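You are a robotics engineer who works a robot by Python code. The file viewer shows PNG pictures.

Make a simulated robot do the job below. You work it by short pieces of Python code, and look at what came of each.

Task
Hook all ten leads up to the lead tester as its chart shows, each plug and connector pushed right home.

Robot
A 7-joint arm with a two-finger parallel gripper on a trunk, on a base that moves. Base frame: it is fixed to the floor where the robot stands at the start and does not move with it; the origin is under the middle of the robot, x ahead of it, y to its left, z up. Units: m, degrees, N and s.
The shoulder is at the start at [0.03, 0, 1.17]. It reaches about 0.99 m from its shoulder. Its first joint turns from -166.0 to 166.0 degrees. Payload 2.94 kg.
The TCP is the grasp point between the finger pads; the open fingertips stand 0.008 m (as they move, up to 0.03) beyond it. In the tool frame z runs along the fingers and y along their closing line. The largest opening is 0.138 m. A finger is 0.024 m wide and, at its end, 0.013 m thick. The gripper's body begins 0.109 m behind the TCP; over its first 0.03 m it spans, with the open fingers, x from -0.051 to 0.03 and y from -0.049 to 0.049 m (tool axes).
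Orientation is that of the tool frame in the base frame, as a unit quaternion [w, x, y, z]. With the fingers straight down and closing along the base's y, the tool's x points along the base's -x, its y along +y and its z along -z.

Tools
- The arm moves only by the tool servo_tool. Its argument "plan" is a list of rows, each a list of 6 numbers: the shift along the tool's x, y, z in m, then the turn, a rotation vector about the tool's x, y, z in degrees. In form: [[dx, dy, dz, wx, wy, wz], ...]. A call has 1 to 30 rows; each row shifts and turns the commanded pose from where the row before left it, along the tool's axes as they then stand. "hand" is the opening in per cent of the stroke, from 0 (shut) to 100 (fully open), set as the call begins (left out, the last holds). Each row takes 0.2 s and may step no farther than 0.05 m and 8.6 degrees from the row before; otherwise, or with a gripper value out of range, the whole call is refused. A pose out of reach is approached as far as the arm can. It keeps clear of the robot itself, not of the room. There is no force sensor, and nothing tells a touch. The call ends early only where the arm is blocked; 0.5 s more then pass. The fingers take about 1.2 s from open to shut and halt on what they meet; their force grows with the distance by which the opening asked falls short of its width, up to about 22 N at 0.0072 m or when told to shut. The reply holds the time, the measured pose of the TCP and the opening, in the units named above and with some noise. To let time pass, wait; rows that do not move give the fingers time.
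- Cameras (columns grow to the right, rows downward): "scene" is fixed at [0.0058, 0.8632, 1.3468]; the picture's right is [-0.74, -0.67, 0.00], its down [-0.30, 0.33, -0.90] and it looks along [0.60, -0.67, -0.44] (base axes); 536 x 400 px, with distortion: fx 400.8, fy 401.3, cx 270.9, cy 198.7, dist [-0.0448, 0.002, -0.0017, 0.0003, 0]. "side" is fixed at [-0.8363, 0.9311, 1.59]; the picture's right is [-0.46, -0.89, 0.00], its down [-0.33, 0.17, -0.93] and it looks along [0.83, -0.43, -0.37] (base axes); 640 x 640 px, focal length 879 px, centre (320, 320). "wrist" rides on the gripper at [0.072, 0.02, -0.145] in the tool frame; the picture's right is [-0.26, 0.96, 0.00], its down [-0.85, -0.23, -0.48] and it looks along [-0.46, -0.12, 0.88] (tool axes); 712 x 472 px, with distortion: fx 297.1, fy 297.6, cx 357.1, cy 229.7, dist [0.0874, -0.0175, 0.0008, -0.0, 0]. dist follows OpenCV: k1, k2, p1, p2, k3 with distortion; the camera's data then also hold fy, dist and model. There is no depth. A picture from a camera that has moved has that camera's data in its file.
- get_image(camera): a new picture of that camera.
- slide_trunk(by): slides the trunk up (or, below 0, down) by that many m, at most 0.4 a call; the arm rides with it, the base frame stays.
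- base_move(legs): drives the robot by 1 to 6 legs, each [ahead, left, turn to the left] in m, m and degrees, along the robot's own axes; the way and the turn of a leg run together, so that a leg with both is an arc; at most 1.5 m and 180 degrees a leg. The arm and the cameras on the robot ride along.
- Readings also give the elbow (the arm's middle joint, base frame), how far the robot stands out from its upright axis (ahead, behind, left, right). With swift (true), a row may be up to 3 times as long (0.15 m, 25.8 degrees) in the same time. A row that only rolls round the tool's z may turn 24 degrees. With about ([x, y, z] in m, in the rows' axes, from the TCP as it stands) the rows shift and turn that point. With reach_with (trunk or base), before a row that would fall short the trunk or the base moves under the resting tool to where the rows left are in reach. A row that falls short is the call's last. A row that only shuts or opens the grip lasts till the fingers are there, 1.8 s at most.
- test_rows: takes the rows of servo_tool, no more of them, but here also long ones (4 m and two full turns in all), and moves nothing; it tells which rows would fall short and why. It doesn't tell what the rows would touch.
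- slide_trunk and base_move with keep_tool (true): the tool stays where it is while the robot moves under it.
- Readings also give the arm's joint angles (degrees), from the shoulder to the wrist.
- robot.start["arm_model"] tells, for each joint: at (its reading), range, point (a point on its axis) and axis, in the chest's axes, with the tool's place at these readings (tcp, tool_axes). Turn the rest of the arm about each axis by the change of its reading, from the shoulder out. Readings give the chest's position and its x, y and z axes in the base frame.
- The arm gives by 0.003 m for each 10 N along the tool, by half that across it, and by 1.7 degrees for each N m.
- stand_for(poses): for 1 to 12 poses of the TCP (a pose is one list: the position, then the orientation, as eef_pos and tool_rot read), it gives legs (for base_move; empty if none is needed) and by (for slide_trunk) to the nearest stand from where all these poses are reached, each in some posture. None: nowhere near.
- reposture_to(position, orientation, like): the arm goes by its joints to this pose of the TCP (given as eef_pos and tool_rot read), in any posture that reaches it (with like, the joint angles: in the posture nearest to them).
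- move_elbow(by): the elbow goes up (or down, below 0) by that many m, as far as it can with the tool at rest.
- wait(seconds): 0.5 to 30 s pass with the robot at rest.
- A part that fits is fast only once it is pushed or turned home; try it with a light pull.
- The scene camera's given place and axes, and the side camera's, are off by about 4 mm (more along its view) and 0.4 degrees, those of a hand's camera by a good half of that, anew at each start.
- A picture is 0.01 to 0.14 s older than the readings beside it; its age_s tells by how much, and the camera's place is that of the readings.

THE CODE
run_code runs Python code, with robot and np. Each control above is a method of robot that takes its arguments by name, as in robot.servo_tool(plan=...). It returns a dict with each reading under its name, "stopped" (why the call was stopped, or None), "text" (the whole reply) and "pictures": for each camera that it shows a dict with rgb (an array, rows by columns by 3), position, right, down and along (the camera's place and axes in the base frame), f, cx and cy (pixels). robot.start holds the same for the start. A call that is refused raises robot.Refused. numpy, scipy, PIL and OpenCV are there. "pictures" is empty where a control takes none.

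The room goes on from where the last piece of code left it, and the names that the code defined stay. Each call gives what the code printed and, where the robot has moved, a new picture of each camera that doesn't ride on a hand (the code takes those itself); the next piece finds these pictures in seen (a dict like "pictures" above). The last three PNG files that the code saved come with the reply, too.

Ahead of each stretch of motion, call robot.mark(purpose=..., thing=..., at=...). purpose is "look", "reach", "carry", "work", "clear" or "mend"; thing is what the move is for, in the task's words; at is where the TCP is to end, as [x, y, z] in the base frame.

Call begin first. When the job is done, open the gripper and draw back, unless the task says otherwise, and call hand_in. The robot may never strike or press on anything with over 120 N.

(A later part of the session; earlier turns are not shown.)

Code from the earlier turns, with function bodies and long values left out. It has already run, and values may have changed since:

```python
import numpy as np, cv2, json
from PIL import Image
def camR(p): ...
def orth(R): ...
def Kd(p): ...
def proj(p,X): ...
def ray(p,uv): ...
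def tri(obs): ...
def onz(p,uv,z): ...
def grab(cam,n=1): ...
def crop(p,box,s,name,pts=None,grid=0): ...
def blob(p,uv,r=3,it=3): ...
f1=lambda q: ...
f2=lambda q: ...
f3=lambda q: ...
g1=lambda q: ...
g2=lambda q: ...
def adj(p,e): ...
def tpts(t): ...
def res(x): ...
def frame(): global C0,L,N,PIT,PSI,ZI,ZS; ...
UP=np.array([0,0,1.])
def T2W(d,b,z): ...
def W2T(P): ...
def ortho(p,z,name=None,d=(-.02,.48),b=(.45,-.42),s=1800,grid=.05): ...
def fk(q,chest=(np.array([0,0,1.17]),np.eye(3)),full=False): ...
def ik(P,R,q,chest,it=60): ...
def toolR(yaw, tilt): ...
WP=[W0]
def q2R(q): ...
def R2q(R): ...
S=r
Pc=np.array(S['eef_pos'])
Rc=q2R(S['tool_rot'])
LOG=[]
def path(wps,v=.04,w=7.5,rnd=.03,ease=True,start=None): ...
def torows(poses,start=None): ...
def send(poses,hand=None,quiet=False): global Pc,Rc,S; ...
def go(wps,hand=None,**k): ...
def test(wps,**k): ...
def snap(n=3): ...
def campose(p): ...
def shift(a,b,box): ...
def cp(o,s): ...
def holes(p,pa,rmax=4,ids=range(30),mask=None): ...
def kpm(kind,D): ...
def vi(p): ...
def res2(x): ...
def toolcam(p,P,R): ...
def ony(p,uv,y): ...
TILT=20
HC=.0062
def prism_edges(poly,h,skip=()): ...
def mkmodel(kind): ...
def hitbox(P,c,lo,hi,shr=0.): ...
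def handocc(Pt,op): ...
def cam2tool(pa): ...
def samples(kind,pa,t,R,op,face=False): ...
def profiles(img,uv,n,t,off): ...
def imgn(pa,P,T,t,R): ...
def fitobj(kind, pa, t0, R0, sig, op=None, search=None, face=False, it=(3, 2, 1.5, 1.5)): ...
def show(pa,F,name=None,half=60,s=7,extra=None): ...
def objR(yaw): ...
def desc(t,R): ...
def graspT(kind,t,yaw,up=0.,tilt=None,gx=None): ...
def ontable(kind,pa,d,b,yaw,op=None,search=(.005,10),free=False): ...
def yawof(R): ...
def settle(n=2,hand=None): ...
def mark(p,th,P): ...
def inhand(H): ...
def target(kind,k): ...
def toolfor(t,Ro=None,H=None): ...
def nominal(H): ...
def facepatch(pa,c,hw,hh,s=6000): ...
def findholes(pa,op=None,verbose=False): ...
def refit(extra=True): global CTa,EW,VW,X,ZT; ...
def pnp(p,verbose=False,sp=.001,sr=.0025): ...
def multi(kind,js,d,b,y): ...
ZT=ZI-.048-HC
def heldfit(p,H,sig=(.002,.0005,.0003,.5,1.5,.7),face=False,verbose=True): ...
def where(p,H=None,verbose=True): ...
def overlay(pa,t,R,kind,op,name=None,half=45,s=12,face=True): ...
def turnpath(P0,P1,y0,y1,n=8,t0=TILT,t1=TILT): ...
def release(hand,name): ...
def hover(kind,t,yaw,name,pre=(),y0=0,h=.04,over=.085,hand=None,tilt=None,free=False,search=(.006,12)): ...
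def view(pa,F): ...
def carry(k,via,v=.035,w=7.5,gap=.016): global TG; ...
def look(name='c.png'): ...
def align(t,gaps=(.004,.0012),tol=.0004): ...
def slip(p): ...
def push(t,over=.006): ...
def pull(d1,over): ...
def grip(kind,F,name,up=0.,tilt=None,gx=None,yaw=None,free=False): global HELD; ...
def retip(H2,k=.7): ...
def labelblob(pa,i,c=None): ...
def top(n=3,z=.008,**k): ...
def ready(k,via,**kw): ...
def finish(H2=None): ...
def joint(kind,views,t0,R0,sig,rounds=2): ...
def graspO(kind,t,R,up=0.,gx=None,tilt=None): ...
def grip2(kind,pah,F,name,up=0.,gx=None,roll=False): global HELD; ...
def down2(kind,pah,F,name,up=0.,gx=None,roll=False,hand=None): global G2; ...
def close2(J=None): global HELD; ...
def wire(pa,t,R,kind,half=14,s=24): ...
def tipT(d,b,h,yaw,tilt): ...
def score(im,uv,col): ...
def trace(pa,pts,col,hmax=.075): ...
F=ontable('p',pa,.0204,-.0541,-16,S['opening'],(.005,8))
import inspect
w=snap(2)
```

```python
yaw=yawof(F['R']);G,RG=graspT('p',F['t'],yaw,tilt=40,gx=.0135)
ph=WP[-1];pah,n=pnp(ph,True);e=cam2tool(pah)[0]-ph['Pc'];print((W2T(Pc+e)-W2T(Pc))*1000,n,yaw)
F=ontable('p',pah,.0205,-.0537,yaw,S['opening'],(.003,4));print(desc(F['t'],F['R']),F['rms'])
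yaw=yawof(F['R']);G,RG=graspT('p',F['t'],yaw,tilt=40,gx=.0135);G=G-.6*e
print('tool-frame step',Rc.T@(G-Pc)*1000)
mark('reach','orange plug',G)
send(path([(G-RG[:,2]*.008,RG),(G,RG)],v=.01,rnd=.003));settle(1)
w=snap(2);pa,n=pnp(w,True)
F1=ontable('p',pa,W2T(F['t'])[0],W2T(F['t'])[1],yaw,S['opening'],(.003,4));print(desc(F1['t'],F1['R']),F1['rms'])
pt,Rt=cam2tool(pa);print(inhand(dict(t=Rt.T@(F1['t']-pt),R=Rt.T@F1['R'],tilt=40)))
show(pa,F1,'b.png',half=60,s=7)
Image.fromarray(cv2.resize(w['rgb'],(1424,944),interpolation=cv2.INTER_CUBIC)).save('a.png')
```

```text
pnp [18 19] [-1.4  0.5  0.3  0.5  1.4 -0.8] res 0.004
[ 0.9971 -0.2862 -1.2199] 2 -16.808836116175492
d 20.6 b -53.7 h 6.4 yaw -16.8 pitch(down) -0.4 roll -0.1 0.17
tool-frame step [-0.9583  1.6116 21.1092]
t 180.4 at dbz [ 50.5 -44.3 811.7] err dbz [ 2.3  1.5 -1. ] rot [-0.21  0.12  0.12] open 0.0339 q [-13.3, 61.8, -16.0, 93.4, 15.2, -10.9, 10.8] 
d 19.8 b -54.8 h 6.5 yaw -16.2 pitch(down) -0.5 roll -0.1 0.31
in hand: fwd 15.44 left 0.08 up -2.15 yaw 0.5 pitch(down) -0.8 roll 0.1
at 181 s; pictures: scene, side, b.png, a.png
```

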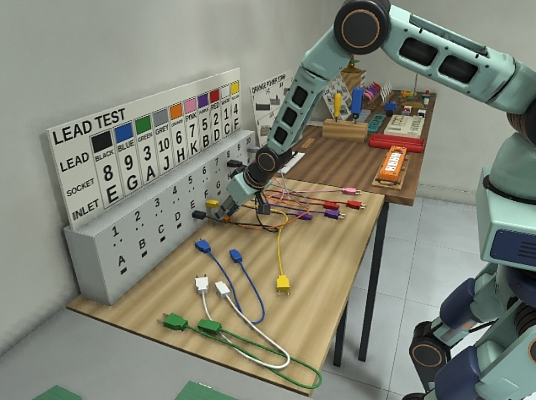

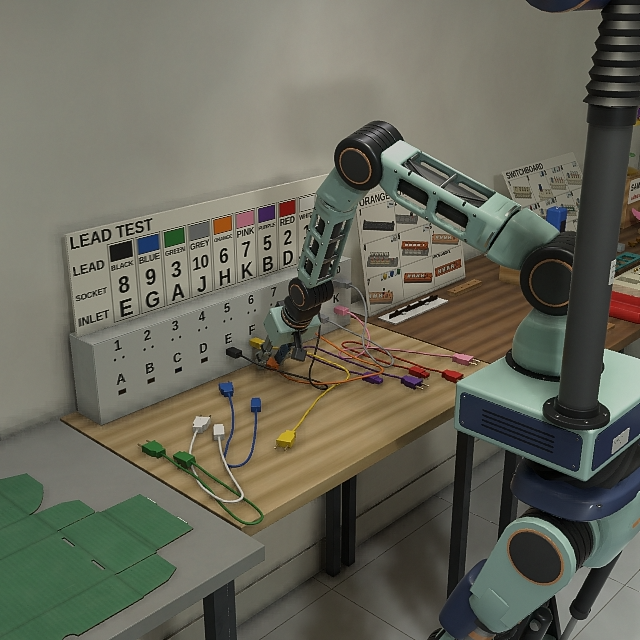

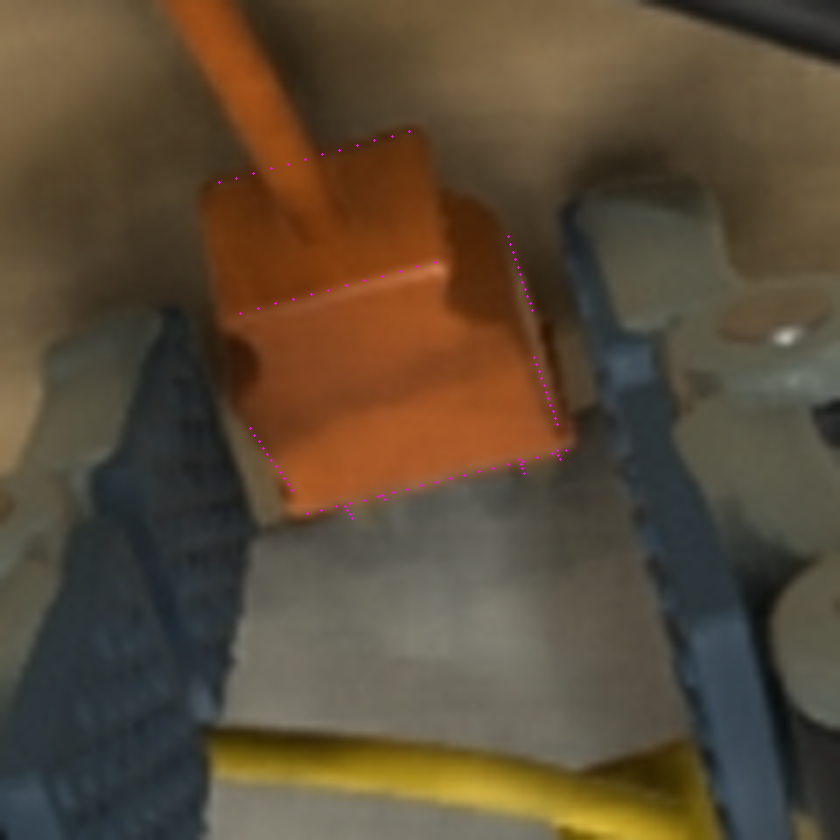

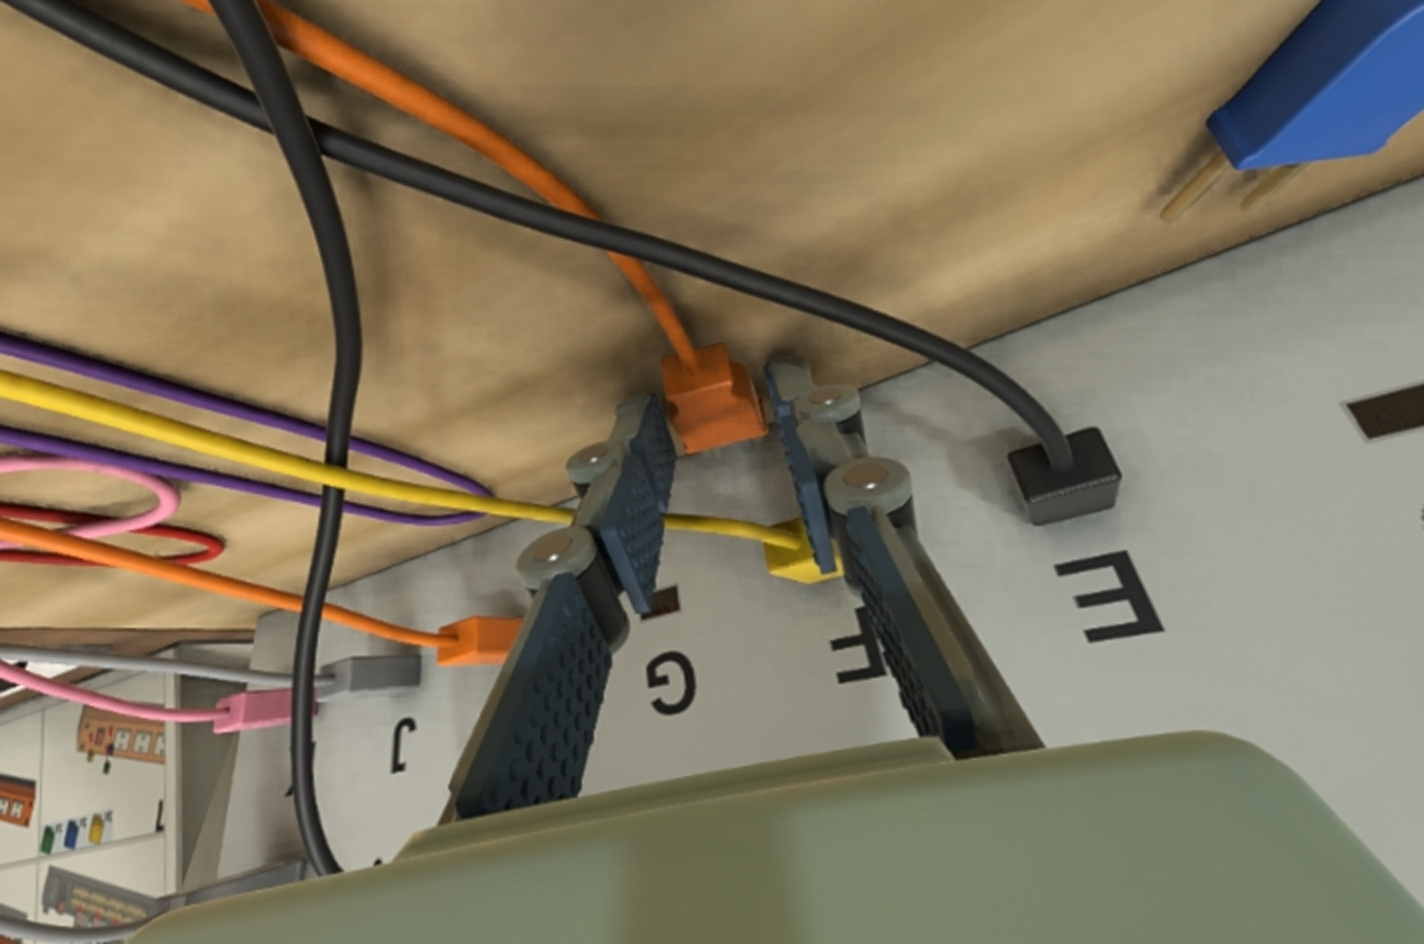

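```python
def closeflat(kind,F,name,tilt=TILT):
    global HELD
    yaw=yawof(Rc@toolR(0,tilt).T@objR(0));e1=S['eef_pos'][2]
    send([(Pc,Rc)],hand=0)
    w=snap(2);pa,n=pnp(w,True);pt,Rt=cam2tool(pa)
    zs=np.array([pt[2],(e1+S['eef_pos'][2])/2,Pc[2]]);z=pt[2] if n>=3 else zs@[.5,.5,0]
    pa=dict(pa,position=pa['position']+UP*(z-pt[2]));pt,Rt=cam2tool(pa)
    t0=F['t'].copy();t0[2]=ZT+HC
    F2=fitobj(kind,pa,t0,objR(yaw),[.003,.002,.0002,.3,.3,3],S['opening'],(.003,4))
    F3=fitobj(kind,pa,F2['t'],F2['R'],[.003,.002,.003,.3,.3,3],S['opening'])
    k=(.15 if n>=3 else .35);t=F2['t']+k*(F3['t']-F2['t'])
    HELD=dict(kind=kind,name=name,t=Rt.T@(t-pt),R=Rt.T@F2['R'],op=S['opening'],tilt=tilt,pic=w)
    print('z cam/eef/cmd',((zs-Pc[2])*1000).round(1),'free-height fit',F3['x']);print('gripped',desc(F2['t'],F2['R']),F2['rms'],F2['n'],inhand(HELD))
    HELD['R']=nominal(HELD)['R']
    show(pa,F2,'b.png',half=45,s=8)
    return pa,F2
pa,F2=closeflat('p',F1,'orange plug',40)
Image.fromarray(cv2.resize(WP[-1]['rgb'],(1424,944),interpolation=cv2.INTER_CUBIC)).save('a.png')
```

```text
t 181.4 at dbz [ 50.5 -44.3 811.7] err dbz [ 1.2  0.6 -0.9] rot [-0.1   0.23  0.16] open 0.0279 q [-13.1, 61.9, -15.9, 93.3, 15.1, -11.1, 10.9] 
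z cam/eef/cmd [-1.4 -1.   0. ] free-height fit [-1.98  0.35  1.03  0.01  0.07 -0.23]
gripped d 20.0 b -53.2 h 6.3 yaw -16.4 pitch(down) -0.5 roll -0.0 0.18 66 in hand: fwd 13.19 left 0.55 up -1.42 yaw 0.3 pitch(down) -0.7 roll 0.1
at 181 s; pictures: scene, side, b.png, a.png
```

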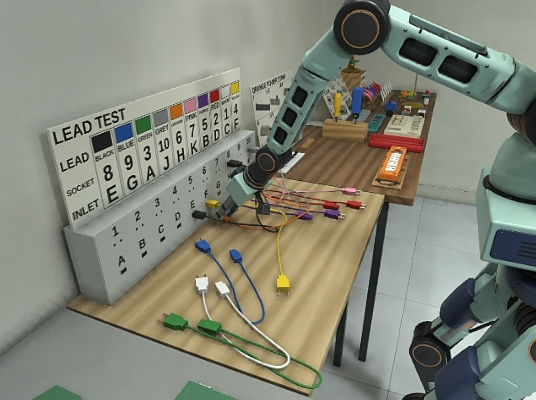

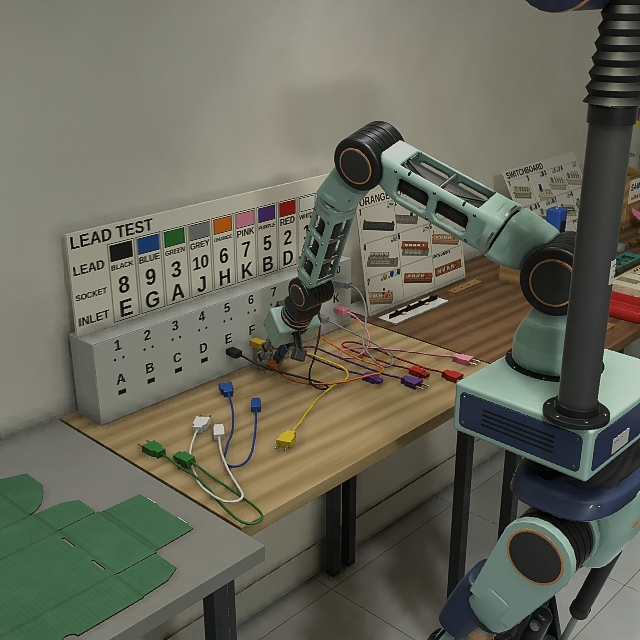

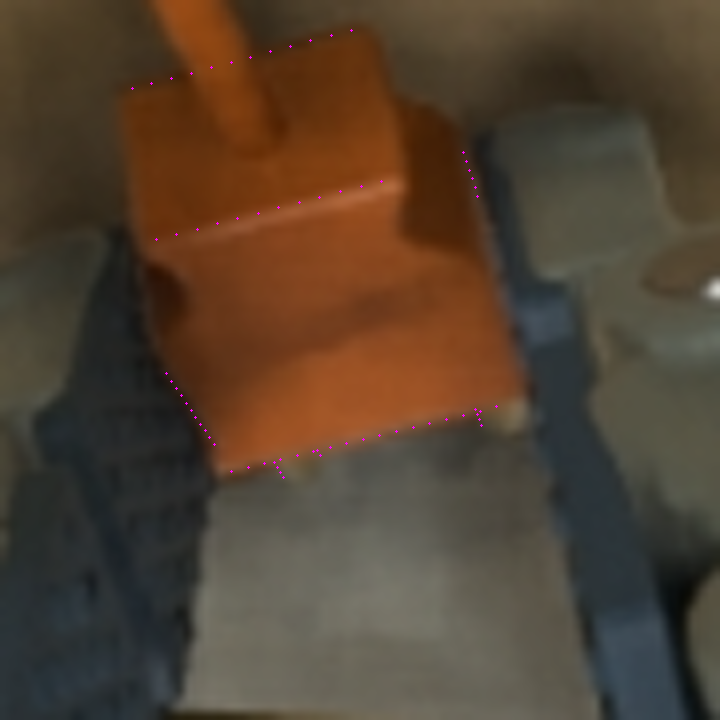

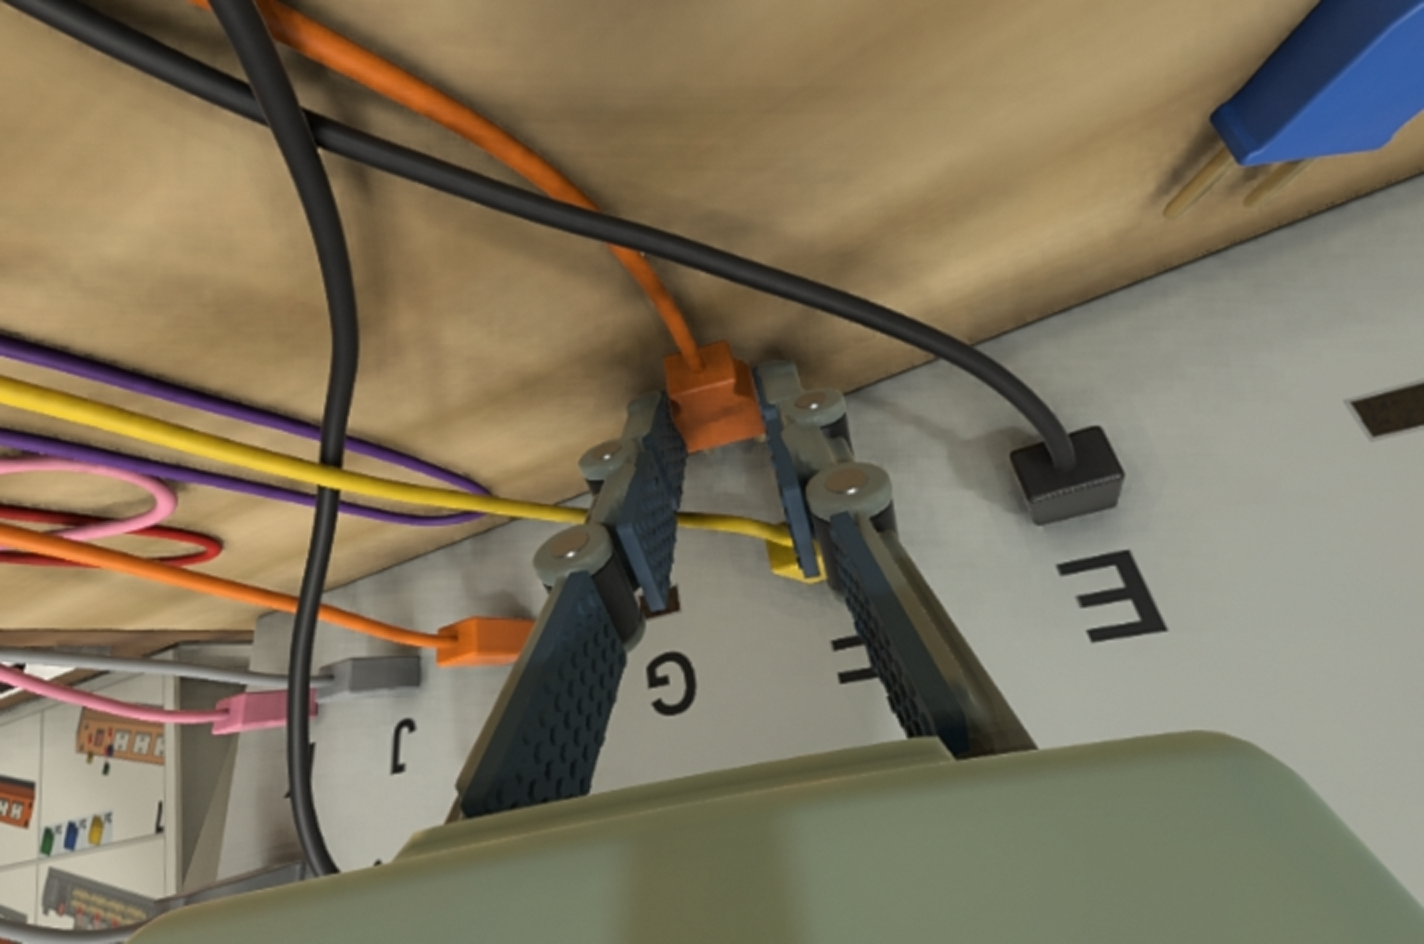

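```python
def at(d,b,h,yaw=0.): return toolfor(T2W(d/1000,b/1000,ZT+h/1000),objR(yaw))
pa,t,R,H2=ready(5,[at(34,-49,21,-16),at(56,-27,34,-11),at(62,-12,68,-5),at(67,-20,112,0)],v=.02)
```

```text
t 184.3 at dbz [ 60.6 -34.5 928. ] err dbz [ 0.1  0.6 -3.9] rot [-0.    0.15  0.2 ] open 0.0279 q [5.3, 44.2, 2.6, 101.9, -9.3, -5.8, 5.3] 
pnp [ 2  3  6 15 16 17 18 19 21 23 26 27] [-0.6  0.6 -0.2 -1.7  1.6  0.6] res 0.03
  held at d 29.1 b -34.1 h 120.9 yaw 0.1 pitch(down) 0.2 roll -0.1 | tool-cmd [-0.  -0.1 -3.3]
  off target: out 29.1 left -0.1 up -3.4
pnp [ 2  3  6 15 16 17 18 19 21 23 26 27] [-0.6  0.6 -0.2 -1.7  1.6  0.6] res 0.03
d 29.5 b -33.9 h 120.9 yaw 0.2 pitch(down) -0.2 roll 0.1 0.09 62 | in hand: fwd 12.71 left 0.68 up -1.43 yaw 0.2 pitch(down) -0.4 roll 0.2
at 185 s; pictures: scene, side, c.png
```

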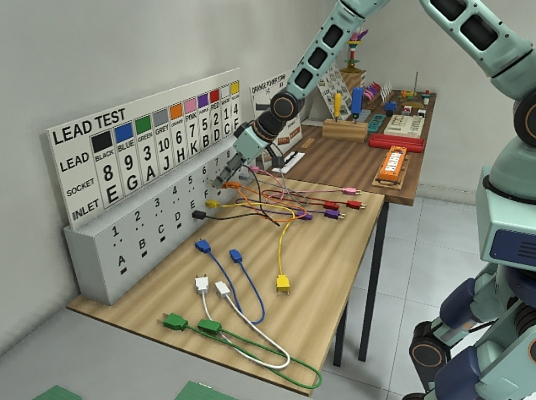

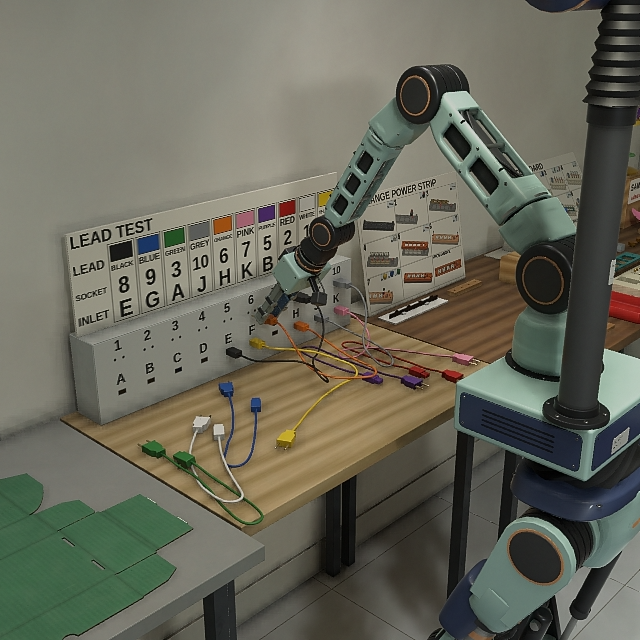

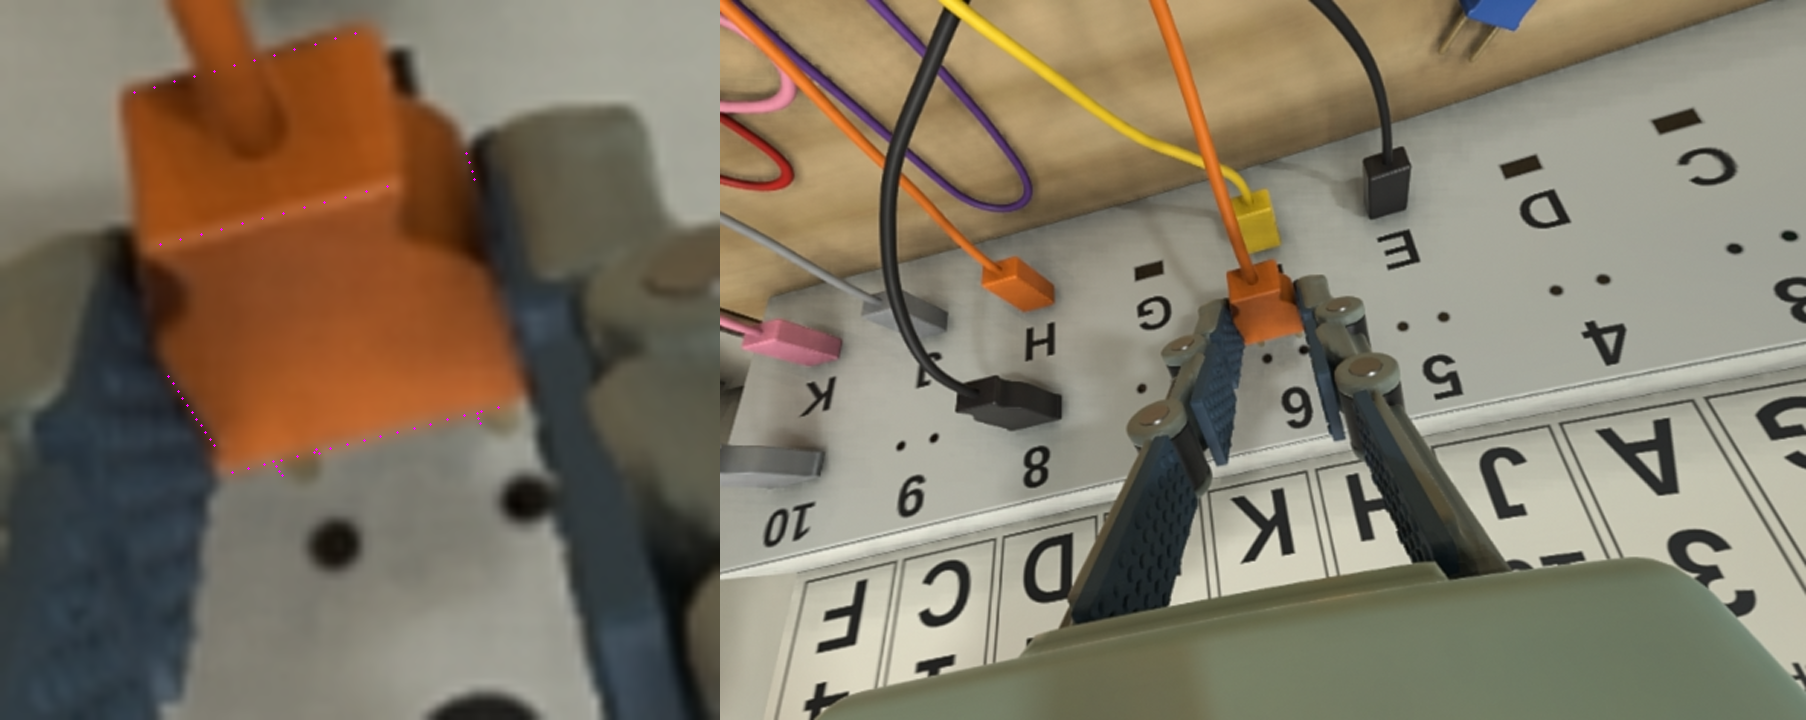

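```python
ok,t=finish(H2)
```

```text
in hand: fwd 12.71 left 0.72 up -1.42 yaw 0.0 pitch(down) 0.0 roll 0.0
pnp [ 2  3  6 15 16 17 18 19 23 26 27] [ 0.1 -0.   0.7 -1.1 -0.1  0.8] res 0.037
  held at d 21.9 b -33.8 h 125.6 yaw 0.1 pitch(down) 0.2 roll -0.1 | tool-cmd [-0.1  0.1 -1.9]
  off target: out 21.9 left 0.2 up 1.3
pnp [ 2  3  6 15 16 17 18 19 23 26 27] [ 1.5 -0.2 -0.6 -1.7  0.6  0.1] res 0.034
  held at d 20.5 b -34.4 h 124.1 yaw 0.1 pitch(down) 0.2 roll -0.1 | tool-cmd [ 0.5 -0.3 -2.1]
  off target: out 20.5 left -0.4 up -0.1
pnp [ 2  3  6 15 16 17 18 19 23 26 27] [ 0.5  0.6  0.5 -2.   0.1 -0.5] res 0.026
  held at d 14.1 b -33.7 h 124.8 yaw 0.0 pitch(down) 0.3 roll -0.1 | tool-cmd [ 0.5 -0.  -1.5]
  off target: out 14.1 left 0.3 up 0.5
  slip px [-0.37 -0.  ]
pnp [ 2  3  6 16 17 18 19 22 23 26 27] [-0.9  0.2 -1.2 -2.   1.1  1.1] res 0.044
  held at d 0.6 b -33.7 h 124.9 yaw 0.0 pitch(down) 0.8 roll -0.1 | tool-cmd [ 6.8  0.  -1.1]
  off target: out 0.6 left 0.3 up 0.6
  slip px [-0.3  -0.36] lag 6.6
pnp [ 2  3  6 16 17 18 19 22 23 26 27] [-0.   0.1  0.3 -0.3  0.1  0.4] res 0.055
  held at d 0.6 b -33.7 h 124.7 yaw 0.0 pitch(down) 0.1 roll -0.1 | tool-cmd [-1.3  0.  -1.7]
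  off target: out 0.6 left 0.3 up 0.4
  pull: moved -0.02 slip [-0.45 -0.18]
HOLDS
at 190 s; pictures: scene, side, c.png
```

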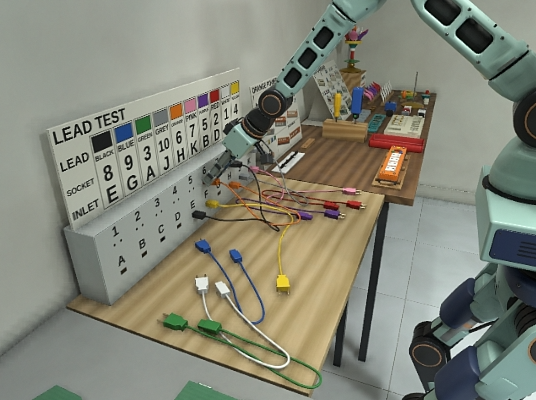

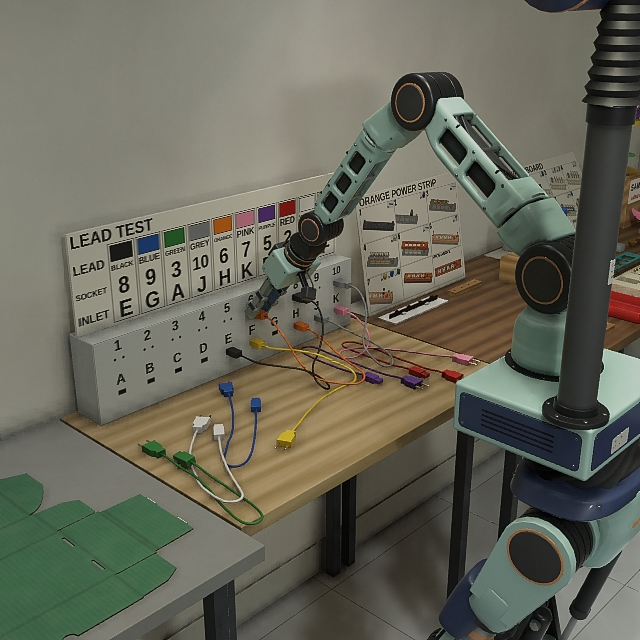

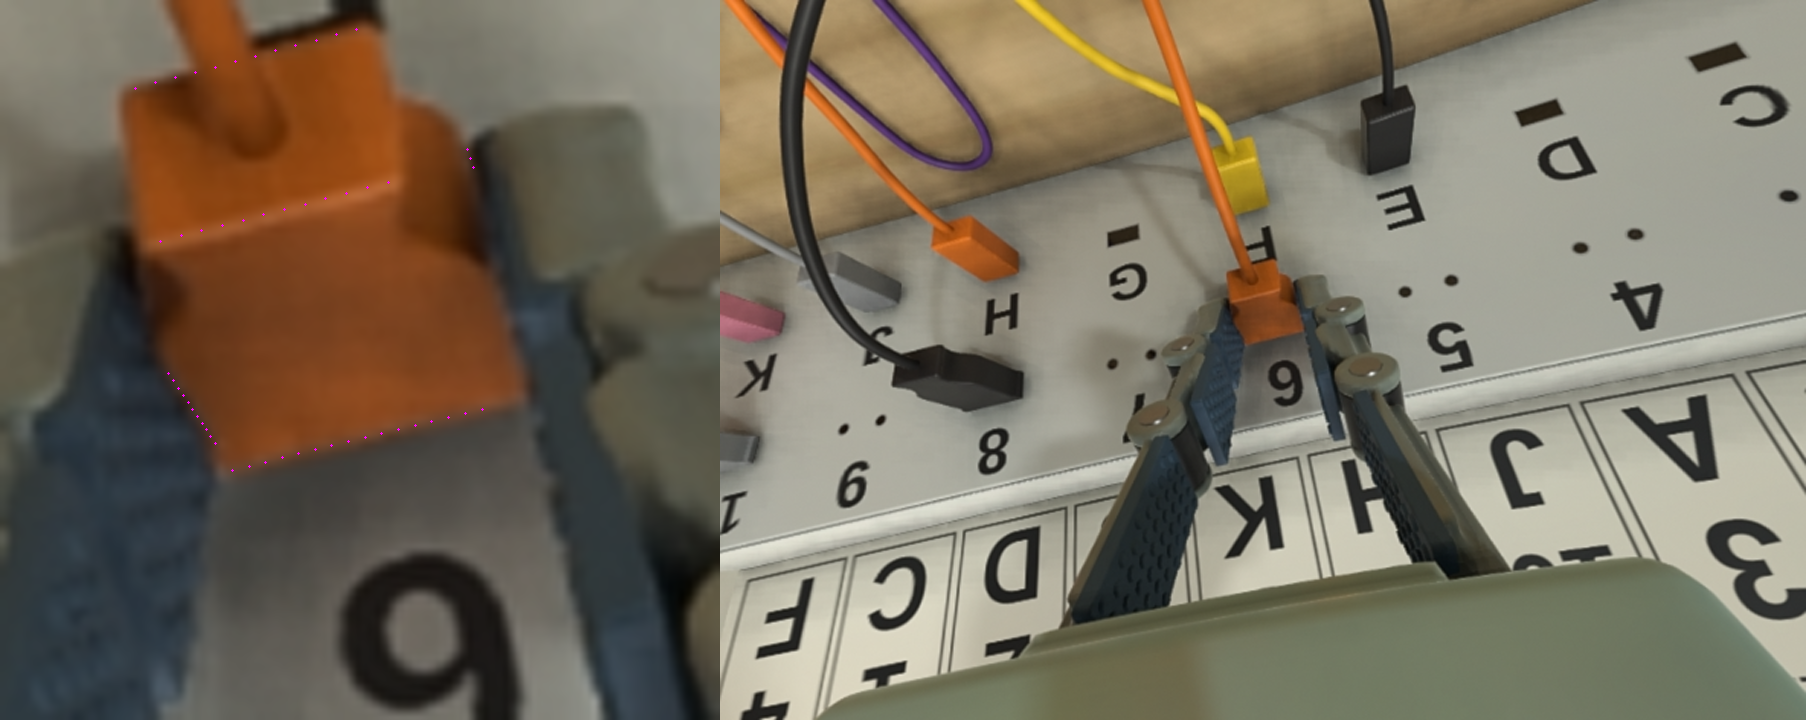

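```python
def hover(kind,t,yaw,name,pre=(),y0=0,h=.04,over=.085,hand=None,tilt=None,free=False,search=(.006,12),t0=TILT):
    tilt=TILT if tilt is None else tilt
    G,RG=graspT(kind,t,yaw,tilt=tilt);P0=pre[-1][0] if len(pre) else Pc
    top=G+UP*over
    wps=list(pre)+turnpath(P0,top,y0,yaw,max(1,int(abs(yaw-y0)/25)),t0,tilt)+[(G+UP*h,RG)]
    poses=path(wps)
    tr=robot.test_rows(plan=torows(wps))['text']
    if 'every row' not in tr: print(tr);raise RuntimeError('reach')
    mark('reach',name,G)
    send(poses,hand);settle(1)
    w=snap(2);pa,n=pnp(w);q=W2T(t)
    F=ontable(kind,pa,q[0],q[1],yaw,S['opening'],search,free);print(name,desc(F['t'],F['R']),F['rms'],F['n'],'holes',n)
    view(pa,F)
    return pa,F
pre=release(26,'orange plug')
pre=[pre[0],(pre[1][0]+L*.02,toolR(0,34))]
pa,F=hover('p',T2W(.048,.088,ZT+HC),-30,'blue plug',pre,hand=27,over=.10,t0=34,search=(.009,14))
```

```text
t 193.2 at dbz [ 69.9 100.7 852.4] err dbz [ 0.8  1.8 -4.3] rot [-0.15  0.11  0.09] open 0.0374 q [-25.7, 61.1, -18.3, 74.5, 2.1, 32.3, 46.7] 
blue plug d 47.8 b 88.4 h 6.2 yaw -31.8 pitch(down) 0.0 roll -0.1 0.12 110 holes 4
at 193 s; pictures: scene, side, a.png
```

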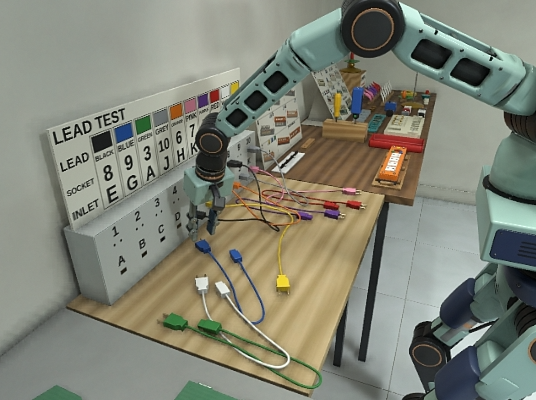

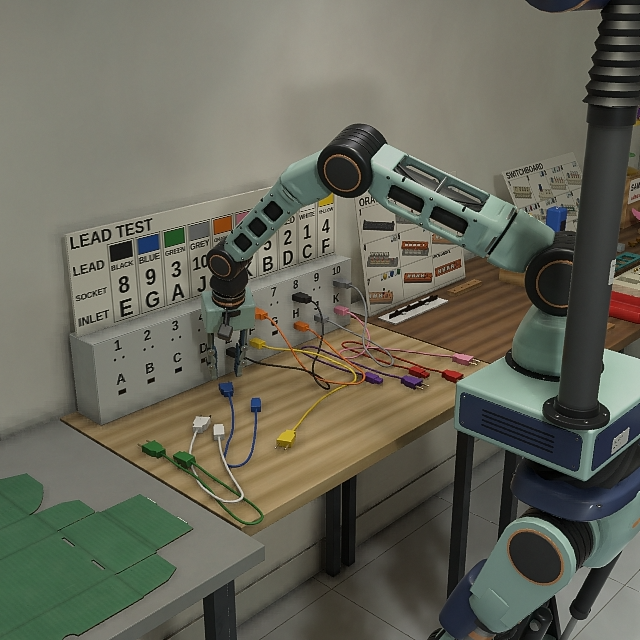

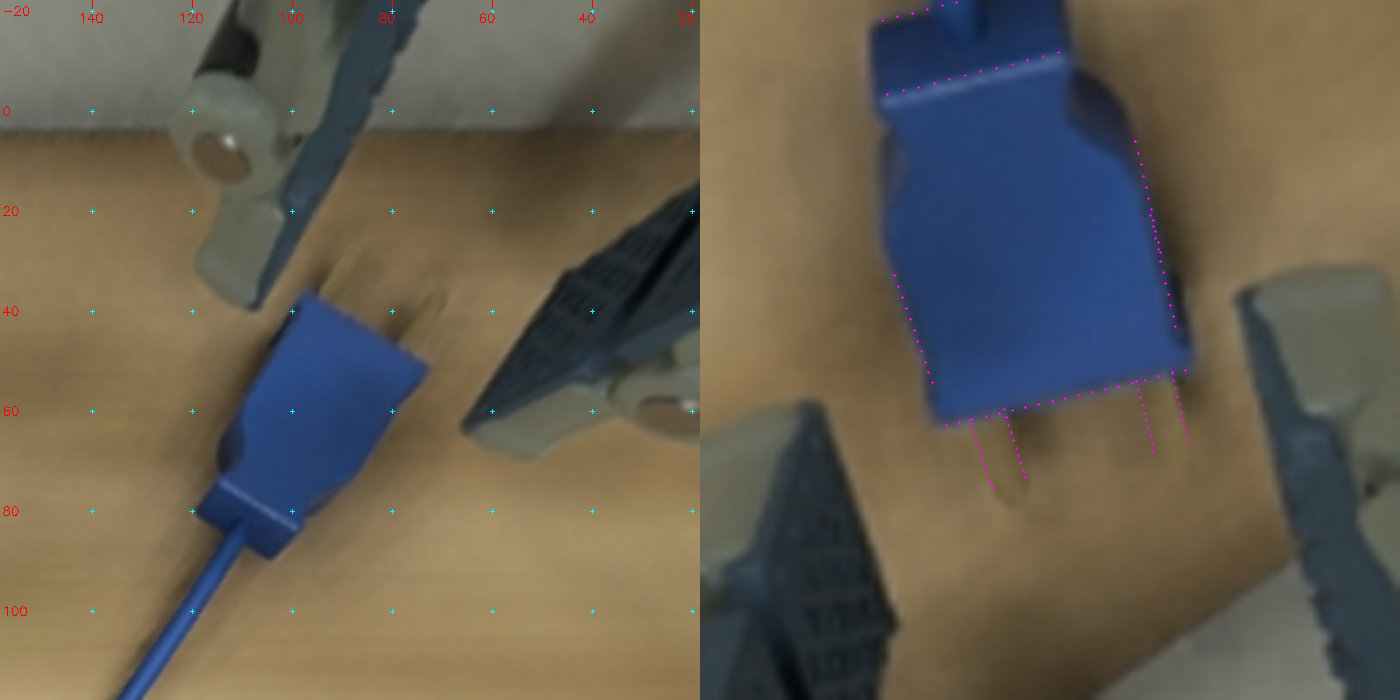

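```python
for P_,R_,s_ in LOG[-22:]:
    e=np.array(s_['eef_pos'])-P_;print(s_['t'],(W2T(P_)*1000).round(0),(np.array([-e@N,e@L,e[2]])*1000).round(1),{k:v for k,v in s_.items() if 'chest' in k or 'trunk' in k}.get('chest',''))
print(S['text'])
pah,n=pnp(WP[-1],True);e=cam2tool(pah)[0]-Pc;print((W2T(Pc+e)-W2T(Pc))*1000)
```

```text
174.4 [ 29. -36. 863.] [-0.1  1.4 -0. ] 
176.0 [102.  -5. 887.] [ 1.   1.5 -0.6] 
176.2 [102.  -5. 887.] [ 1.   1.6 -0.7] 
177.7 [ 74.  -4. 829.] [ 0.7  1.1 -0.7] 
179.1 [ 65. -42. 827.] [ 1.7 -0.1 -1.5] 
179.3 [ 65. -42. 827.] [ 1.9 -0.2 -1.5] 
180.4 [ 51. -44. 812.] [ 2.3  1.5 -1. ] 
180.6 [ 51. -44. 812.] [ 2.4  1.4 -1. ] 
181.4 [ 51. -44. 812.] [ 1.2  0.6 -0.9] 
184.3 [ 61. -35. 928.] [ 0.1  0.6 -3.9] 
184.8 [ 61. -35. 928.] [ 0.4  0.6 -3.8] 
185.3 [ 53. -35. 931.] [ 1.4  1.3 -2.5] 
185.9 [ 53. -35. 931.] [ 0.5  1.4 -2.2] 
186.7 [ 51. -35. 930.] [ 1.8  0.  -2.2] 
186.9 [ 51. -35. 930.] [ 1.8  0.  -2.3] 
188.0 [ 45. -34. 930.] [ 1.   1.1 -2. ] 
189.3 [ 25. -34. 930.] [ 7.1  1.5 -1.1] 
189.6 [ 25. -34. 930.] [ 6.4  0.8 -0.9] 
190.3 [ 33. -34. 930.] [-1.7  0.8 -1.4] 
191.0 [ 33. -34. 930.] [ 1.   1.3 -1.6] 
193.2 [ 70. 101. 852.] [ 0.8  1.8 -4.3] 
193.4 [ 70. 101. 852.] [ 0.9  2.2 -4. ] 
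t: 193.4
eef_pos: [0.6886, 0.3475, 0.8484]
tool_rot: [0.172, 0.094, 0.981, -0.017]
opening: 0.0374
joint angles: [-25.7, 61.0, -18.2, 74.6, 2.1, 32.2, 46.6]
elbow: [0.3397, 0.2563, 1.3146]
joints allow a turn about the tool's z of: [160.0, -260.0]
trunk travel left (down, up): [-0.39, 0.064]
robot x, y, heading: [0.0647, 0.0207, 18.6]
stands out: [0.726, 0.283, 0.283, 0.283]
chest position: [0.0679, 0.0223, 1.1708]
chest axes: [[0.9468, 0.3218, 0.0], [-0.3218, 0.9468, 0.0], [0.0, 0.0, 1.0]]
pnp [ 2 14 15 17] [ 0.2  0.3  0.4  1.1 -1.4  0.4] res 0.028
[ 0.6791  1.3427 -4.1839]
at 193 s; pictures: none, as the robot has not moved
```

```python
def grip(kind,F,name,up=0.,tilt=None,gx=None,yaw=None):
    tilt=TILT if tilt is None else tilt
    yaw=yawof(F['R']) if yaw is None else yaw
    G0,RG=graspT(kind,F['t'],yaw,up,tilt,gx)
    ph=WP[-1];pah,n=pnp(ph);e=cam2tool(pah)[0]-ph['Pc'];print('hover err',(W2T(Pc+e)-W2T(Pc))*1000,n);G=G0-e*[.6,.6,.9 if e[2]<0 else .6]
    mark('reach',name,G)
    send(path([(G+UP*.015,RG),(G,RG)],v=.02,rnd=.005),quiet=True);print('down: off',((W2T(np.array(S['eef_pos']))-W2T(G0))*1000).round(1))
    return closeflat(kind,F,name,tilt)
pa,F2=grip('p',F,'blue plug')
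```

```text
hover err [ 0.6791  1.3427 -4.1839] 4
down: off [1.4 1.4 1.9]
t 195.2 at dbz [ 68.9 100.9 816.1] err dbz [ 2.   2.3 -1.6] rot [0.03 0.18 0.26] open 0.028 q [-25.8, 65.1, -18.6, 72.7, 2.8, 30.7, 48.7] 
pnp [2] [-0.5 -0.9  0.3 -0.8  0.7  0.5] res 0.0
z cam/eef/cmd [-0.6 -1.7  0. ] free-height fit [ 0.29 -0.03 -0.33  0.08 -0.    0.26]
gripped d 47.8 b 91.7 h 6.1 yaw -29.6 pitch(down) 0.1 roll 0.1 0.18 52 in hand: fwd 16.08 left 4.38 up -1.52 yaw 1.8 pitch(down) -0.2 roll 0.1
at 195 s; pictures: scene, side, b.png
```

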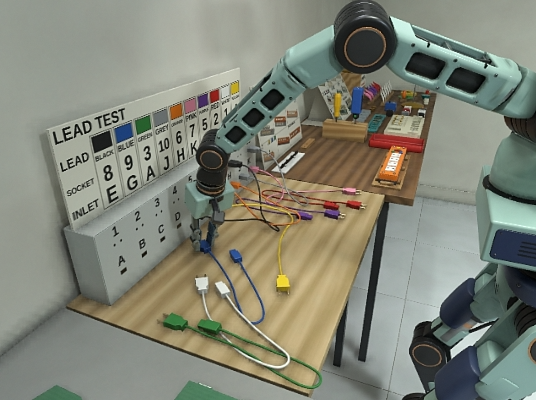

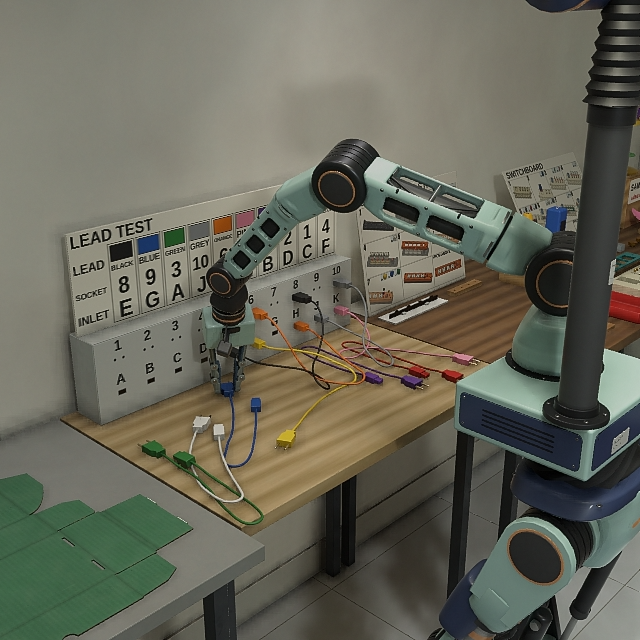

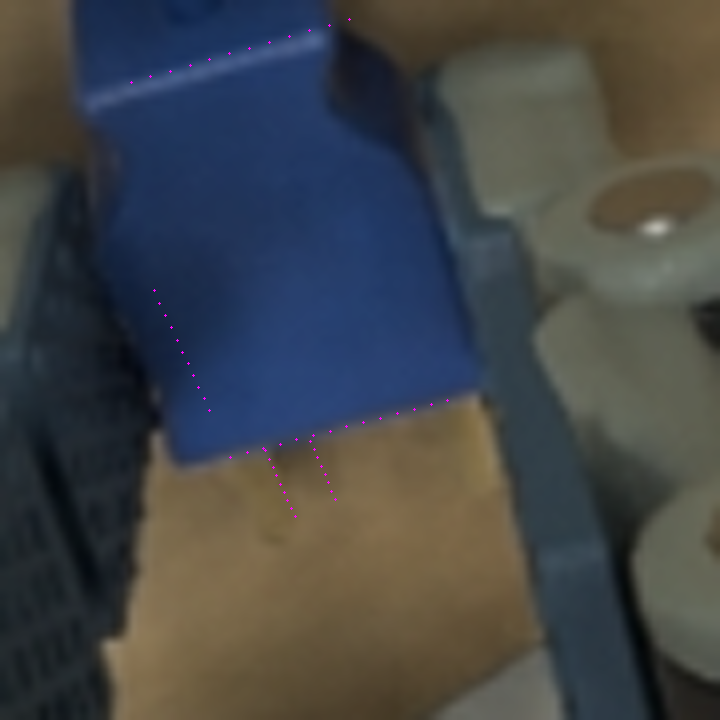

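```python
def fitgrip(kind,F,name,tilt,zeef,dzh):
    global HELD
    yaw=yawof(Rc@toolR(0,tilt).T@objR(0))
    w=WP[-1];pa,n=pnp(w,True);pt,Rt=cam2tool(pa)
    zs=np.array([pt[2],zeef+dzh,Pc[2]]);k=.85 if n>=4 else .6 if n==3 else .35 if n==2 else .2;z=k*zs[0]+(1-k)*zs[1]
    pa=dict(pa,position=pa['position']+UP*(z-pt[2]));pt,Rt=cam2tool(pa)
    t0=F['t'].copy();t0[2]=ZT+HC;yv=Rt[:,1];t0=t0-yv*((t0-pt)@yv-.0004);t0[2]=ZT+HC
    best=None
    for dx in(-.003,-.0015,0,.0015,.003):
        f=fitobj(kind,pa,t0+objR(yaw)[:,0]*dx,objR(yaw),[.003,.0006,.0002,.3,.3,1.2],S['opening'])
        sc=(f['w']*np.exp(-f['rr']**2/.5)).sum()
        if best is None or sc>best[0]:best=(sc,f)
    F2=best[1]
    F3=fitobj(kind,pa,F2['t'],F2['R'],[.003,.0006,.003,.3,.3,1.2],S['opening'])
    k=(.15 if n>=3 else .3);t=F2['t']+k*(F3['t']-F2['t'])
    HELD=dict(kind=kind,name=name,t=Rt.T@(t-pt),R=Rt.T@F2['R'],op=S['opening'],tilt=tilt,pic=w)
    print('z cam/eef/cmd',((zs-Pc[2])*1000).round(1),'free-height fit',F3['x']);print('gripped',desc(F2['t'],F2['R']),F2['rms'],F2['n'],inhand(HELD))
    HELD['R']=nominal(HELD)['R']
    show(pa,F2,'b.png',half=45,s=8)
    return pa,F2
def closeflat(kind,F,name,tilt=TILT,dzh=0.):
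    e1=S['eef_pos'][2];send([(Pc,Rc)],hand=0);snap(3)
    return fitgrip(kind,F,name,tilt,(e1+S['eef_pos'][2])/2,dzh)
# camera-vs-encoder z offsets so far
dz=[]
for p in WP[-60:]:
    pa_,n=pnp(p)
    if n>=4:
        ee=[v for k,v in p.items() if isinstance(v,dict) and 'eef_pos' in v]
        if ee: dz.append((cam2tool(pa_)[0][2]-ee[0]['eef_pos'][2])*1000)
print(np.round(dz,1),np.mean(dz),list(WP[-1].keys()))
pa,F2=fitgrip('p',F,'blue plug',20,Pc[2]-.0017,0.)
```

```text
[] nan ['position', 'right', 'down', 'along', 'f', 'cx', 'cy', 'fy', 'dist', 'model', 'age_s', 'rgb', 'Pc', 'Rc', 'open']
pnp [2] [-0.5 -0.9  0.3 -0.8  0.7  0.5] res 0.0
z cam/eef/cmd [-0.6 -1.7  0. ] free-height fit [ 0.4  -0.05 -0.45 -0.    0.    0.3 ]
gripped d 50.0 b 88.5 h 6.1 yaw -30.8 pitch(down) 0.2 roll -0.0 0.19 62 in hand: fwd 15.88 left 0.52 up -1.24 yaw 0.6 pitch(down) -0.1 roll 0.0
at 195 s; pictures: b.png
```

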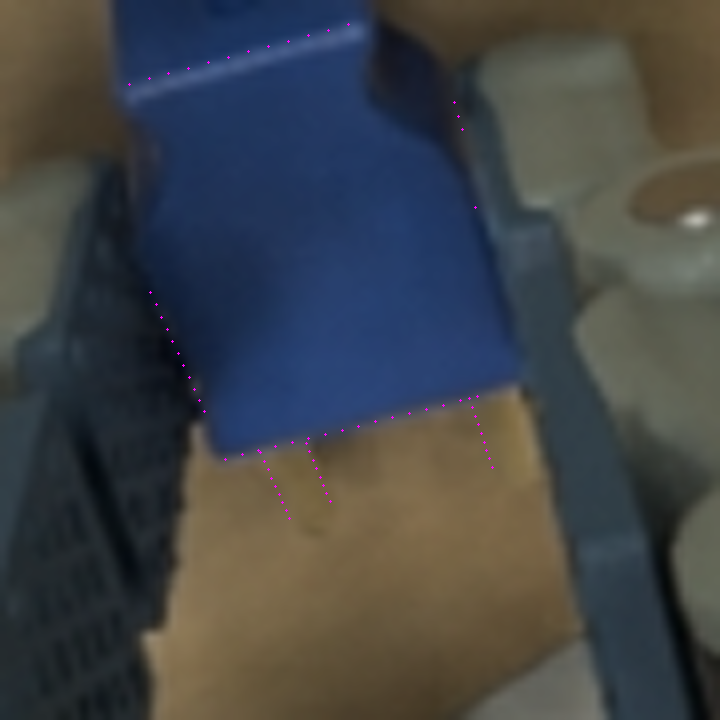

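```python
pa,t,R,H2=ready(8,[at(58,92,40,-30),at(95,70,140,-20),at(100,-20,180,-10),at(95,-190,180,0),at(80,-235,160,0)],v=.035)
top()
```

```text
t 199.1 at dbz [  54.7 -238.5  932.8] err dbz [ 1.6  2.4 -0.7] rot [-0.12  0.12  0.24] open 0.028 q [25.2, 55.5, 6.6, 67.0, 3.1, 39.2, -24.7] 
pnp [ 6 22 23 27] [-0.6 -0.3 -0.1 -2.  -0.5  0.5] res 0.016
  held at d 29.5 b -236.4 h 123.4 yaw 0.2 pitch(down) 0.1 roll -0.1 | tool-cmd [ 0.4  1.5 -0.8]
  off target: out 29.5 left 1.6 up -0.8
pnp [ 6 22 23 27] [-0.6 -0.3 -0.1 -2.  -0.5  0.5] res 0.016
d 29.8 b -236.6 h 123.5 yaw 1.8 pitch(down) 0.3 roll 0.2 0.26 81 | in hand: fwd 15.60 left 0.32 up -1.21 yaw 1.5 pitch(down) 0.1 roll 0.3
at 199 s; pictures: scene, side, b.png, c.png
```

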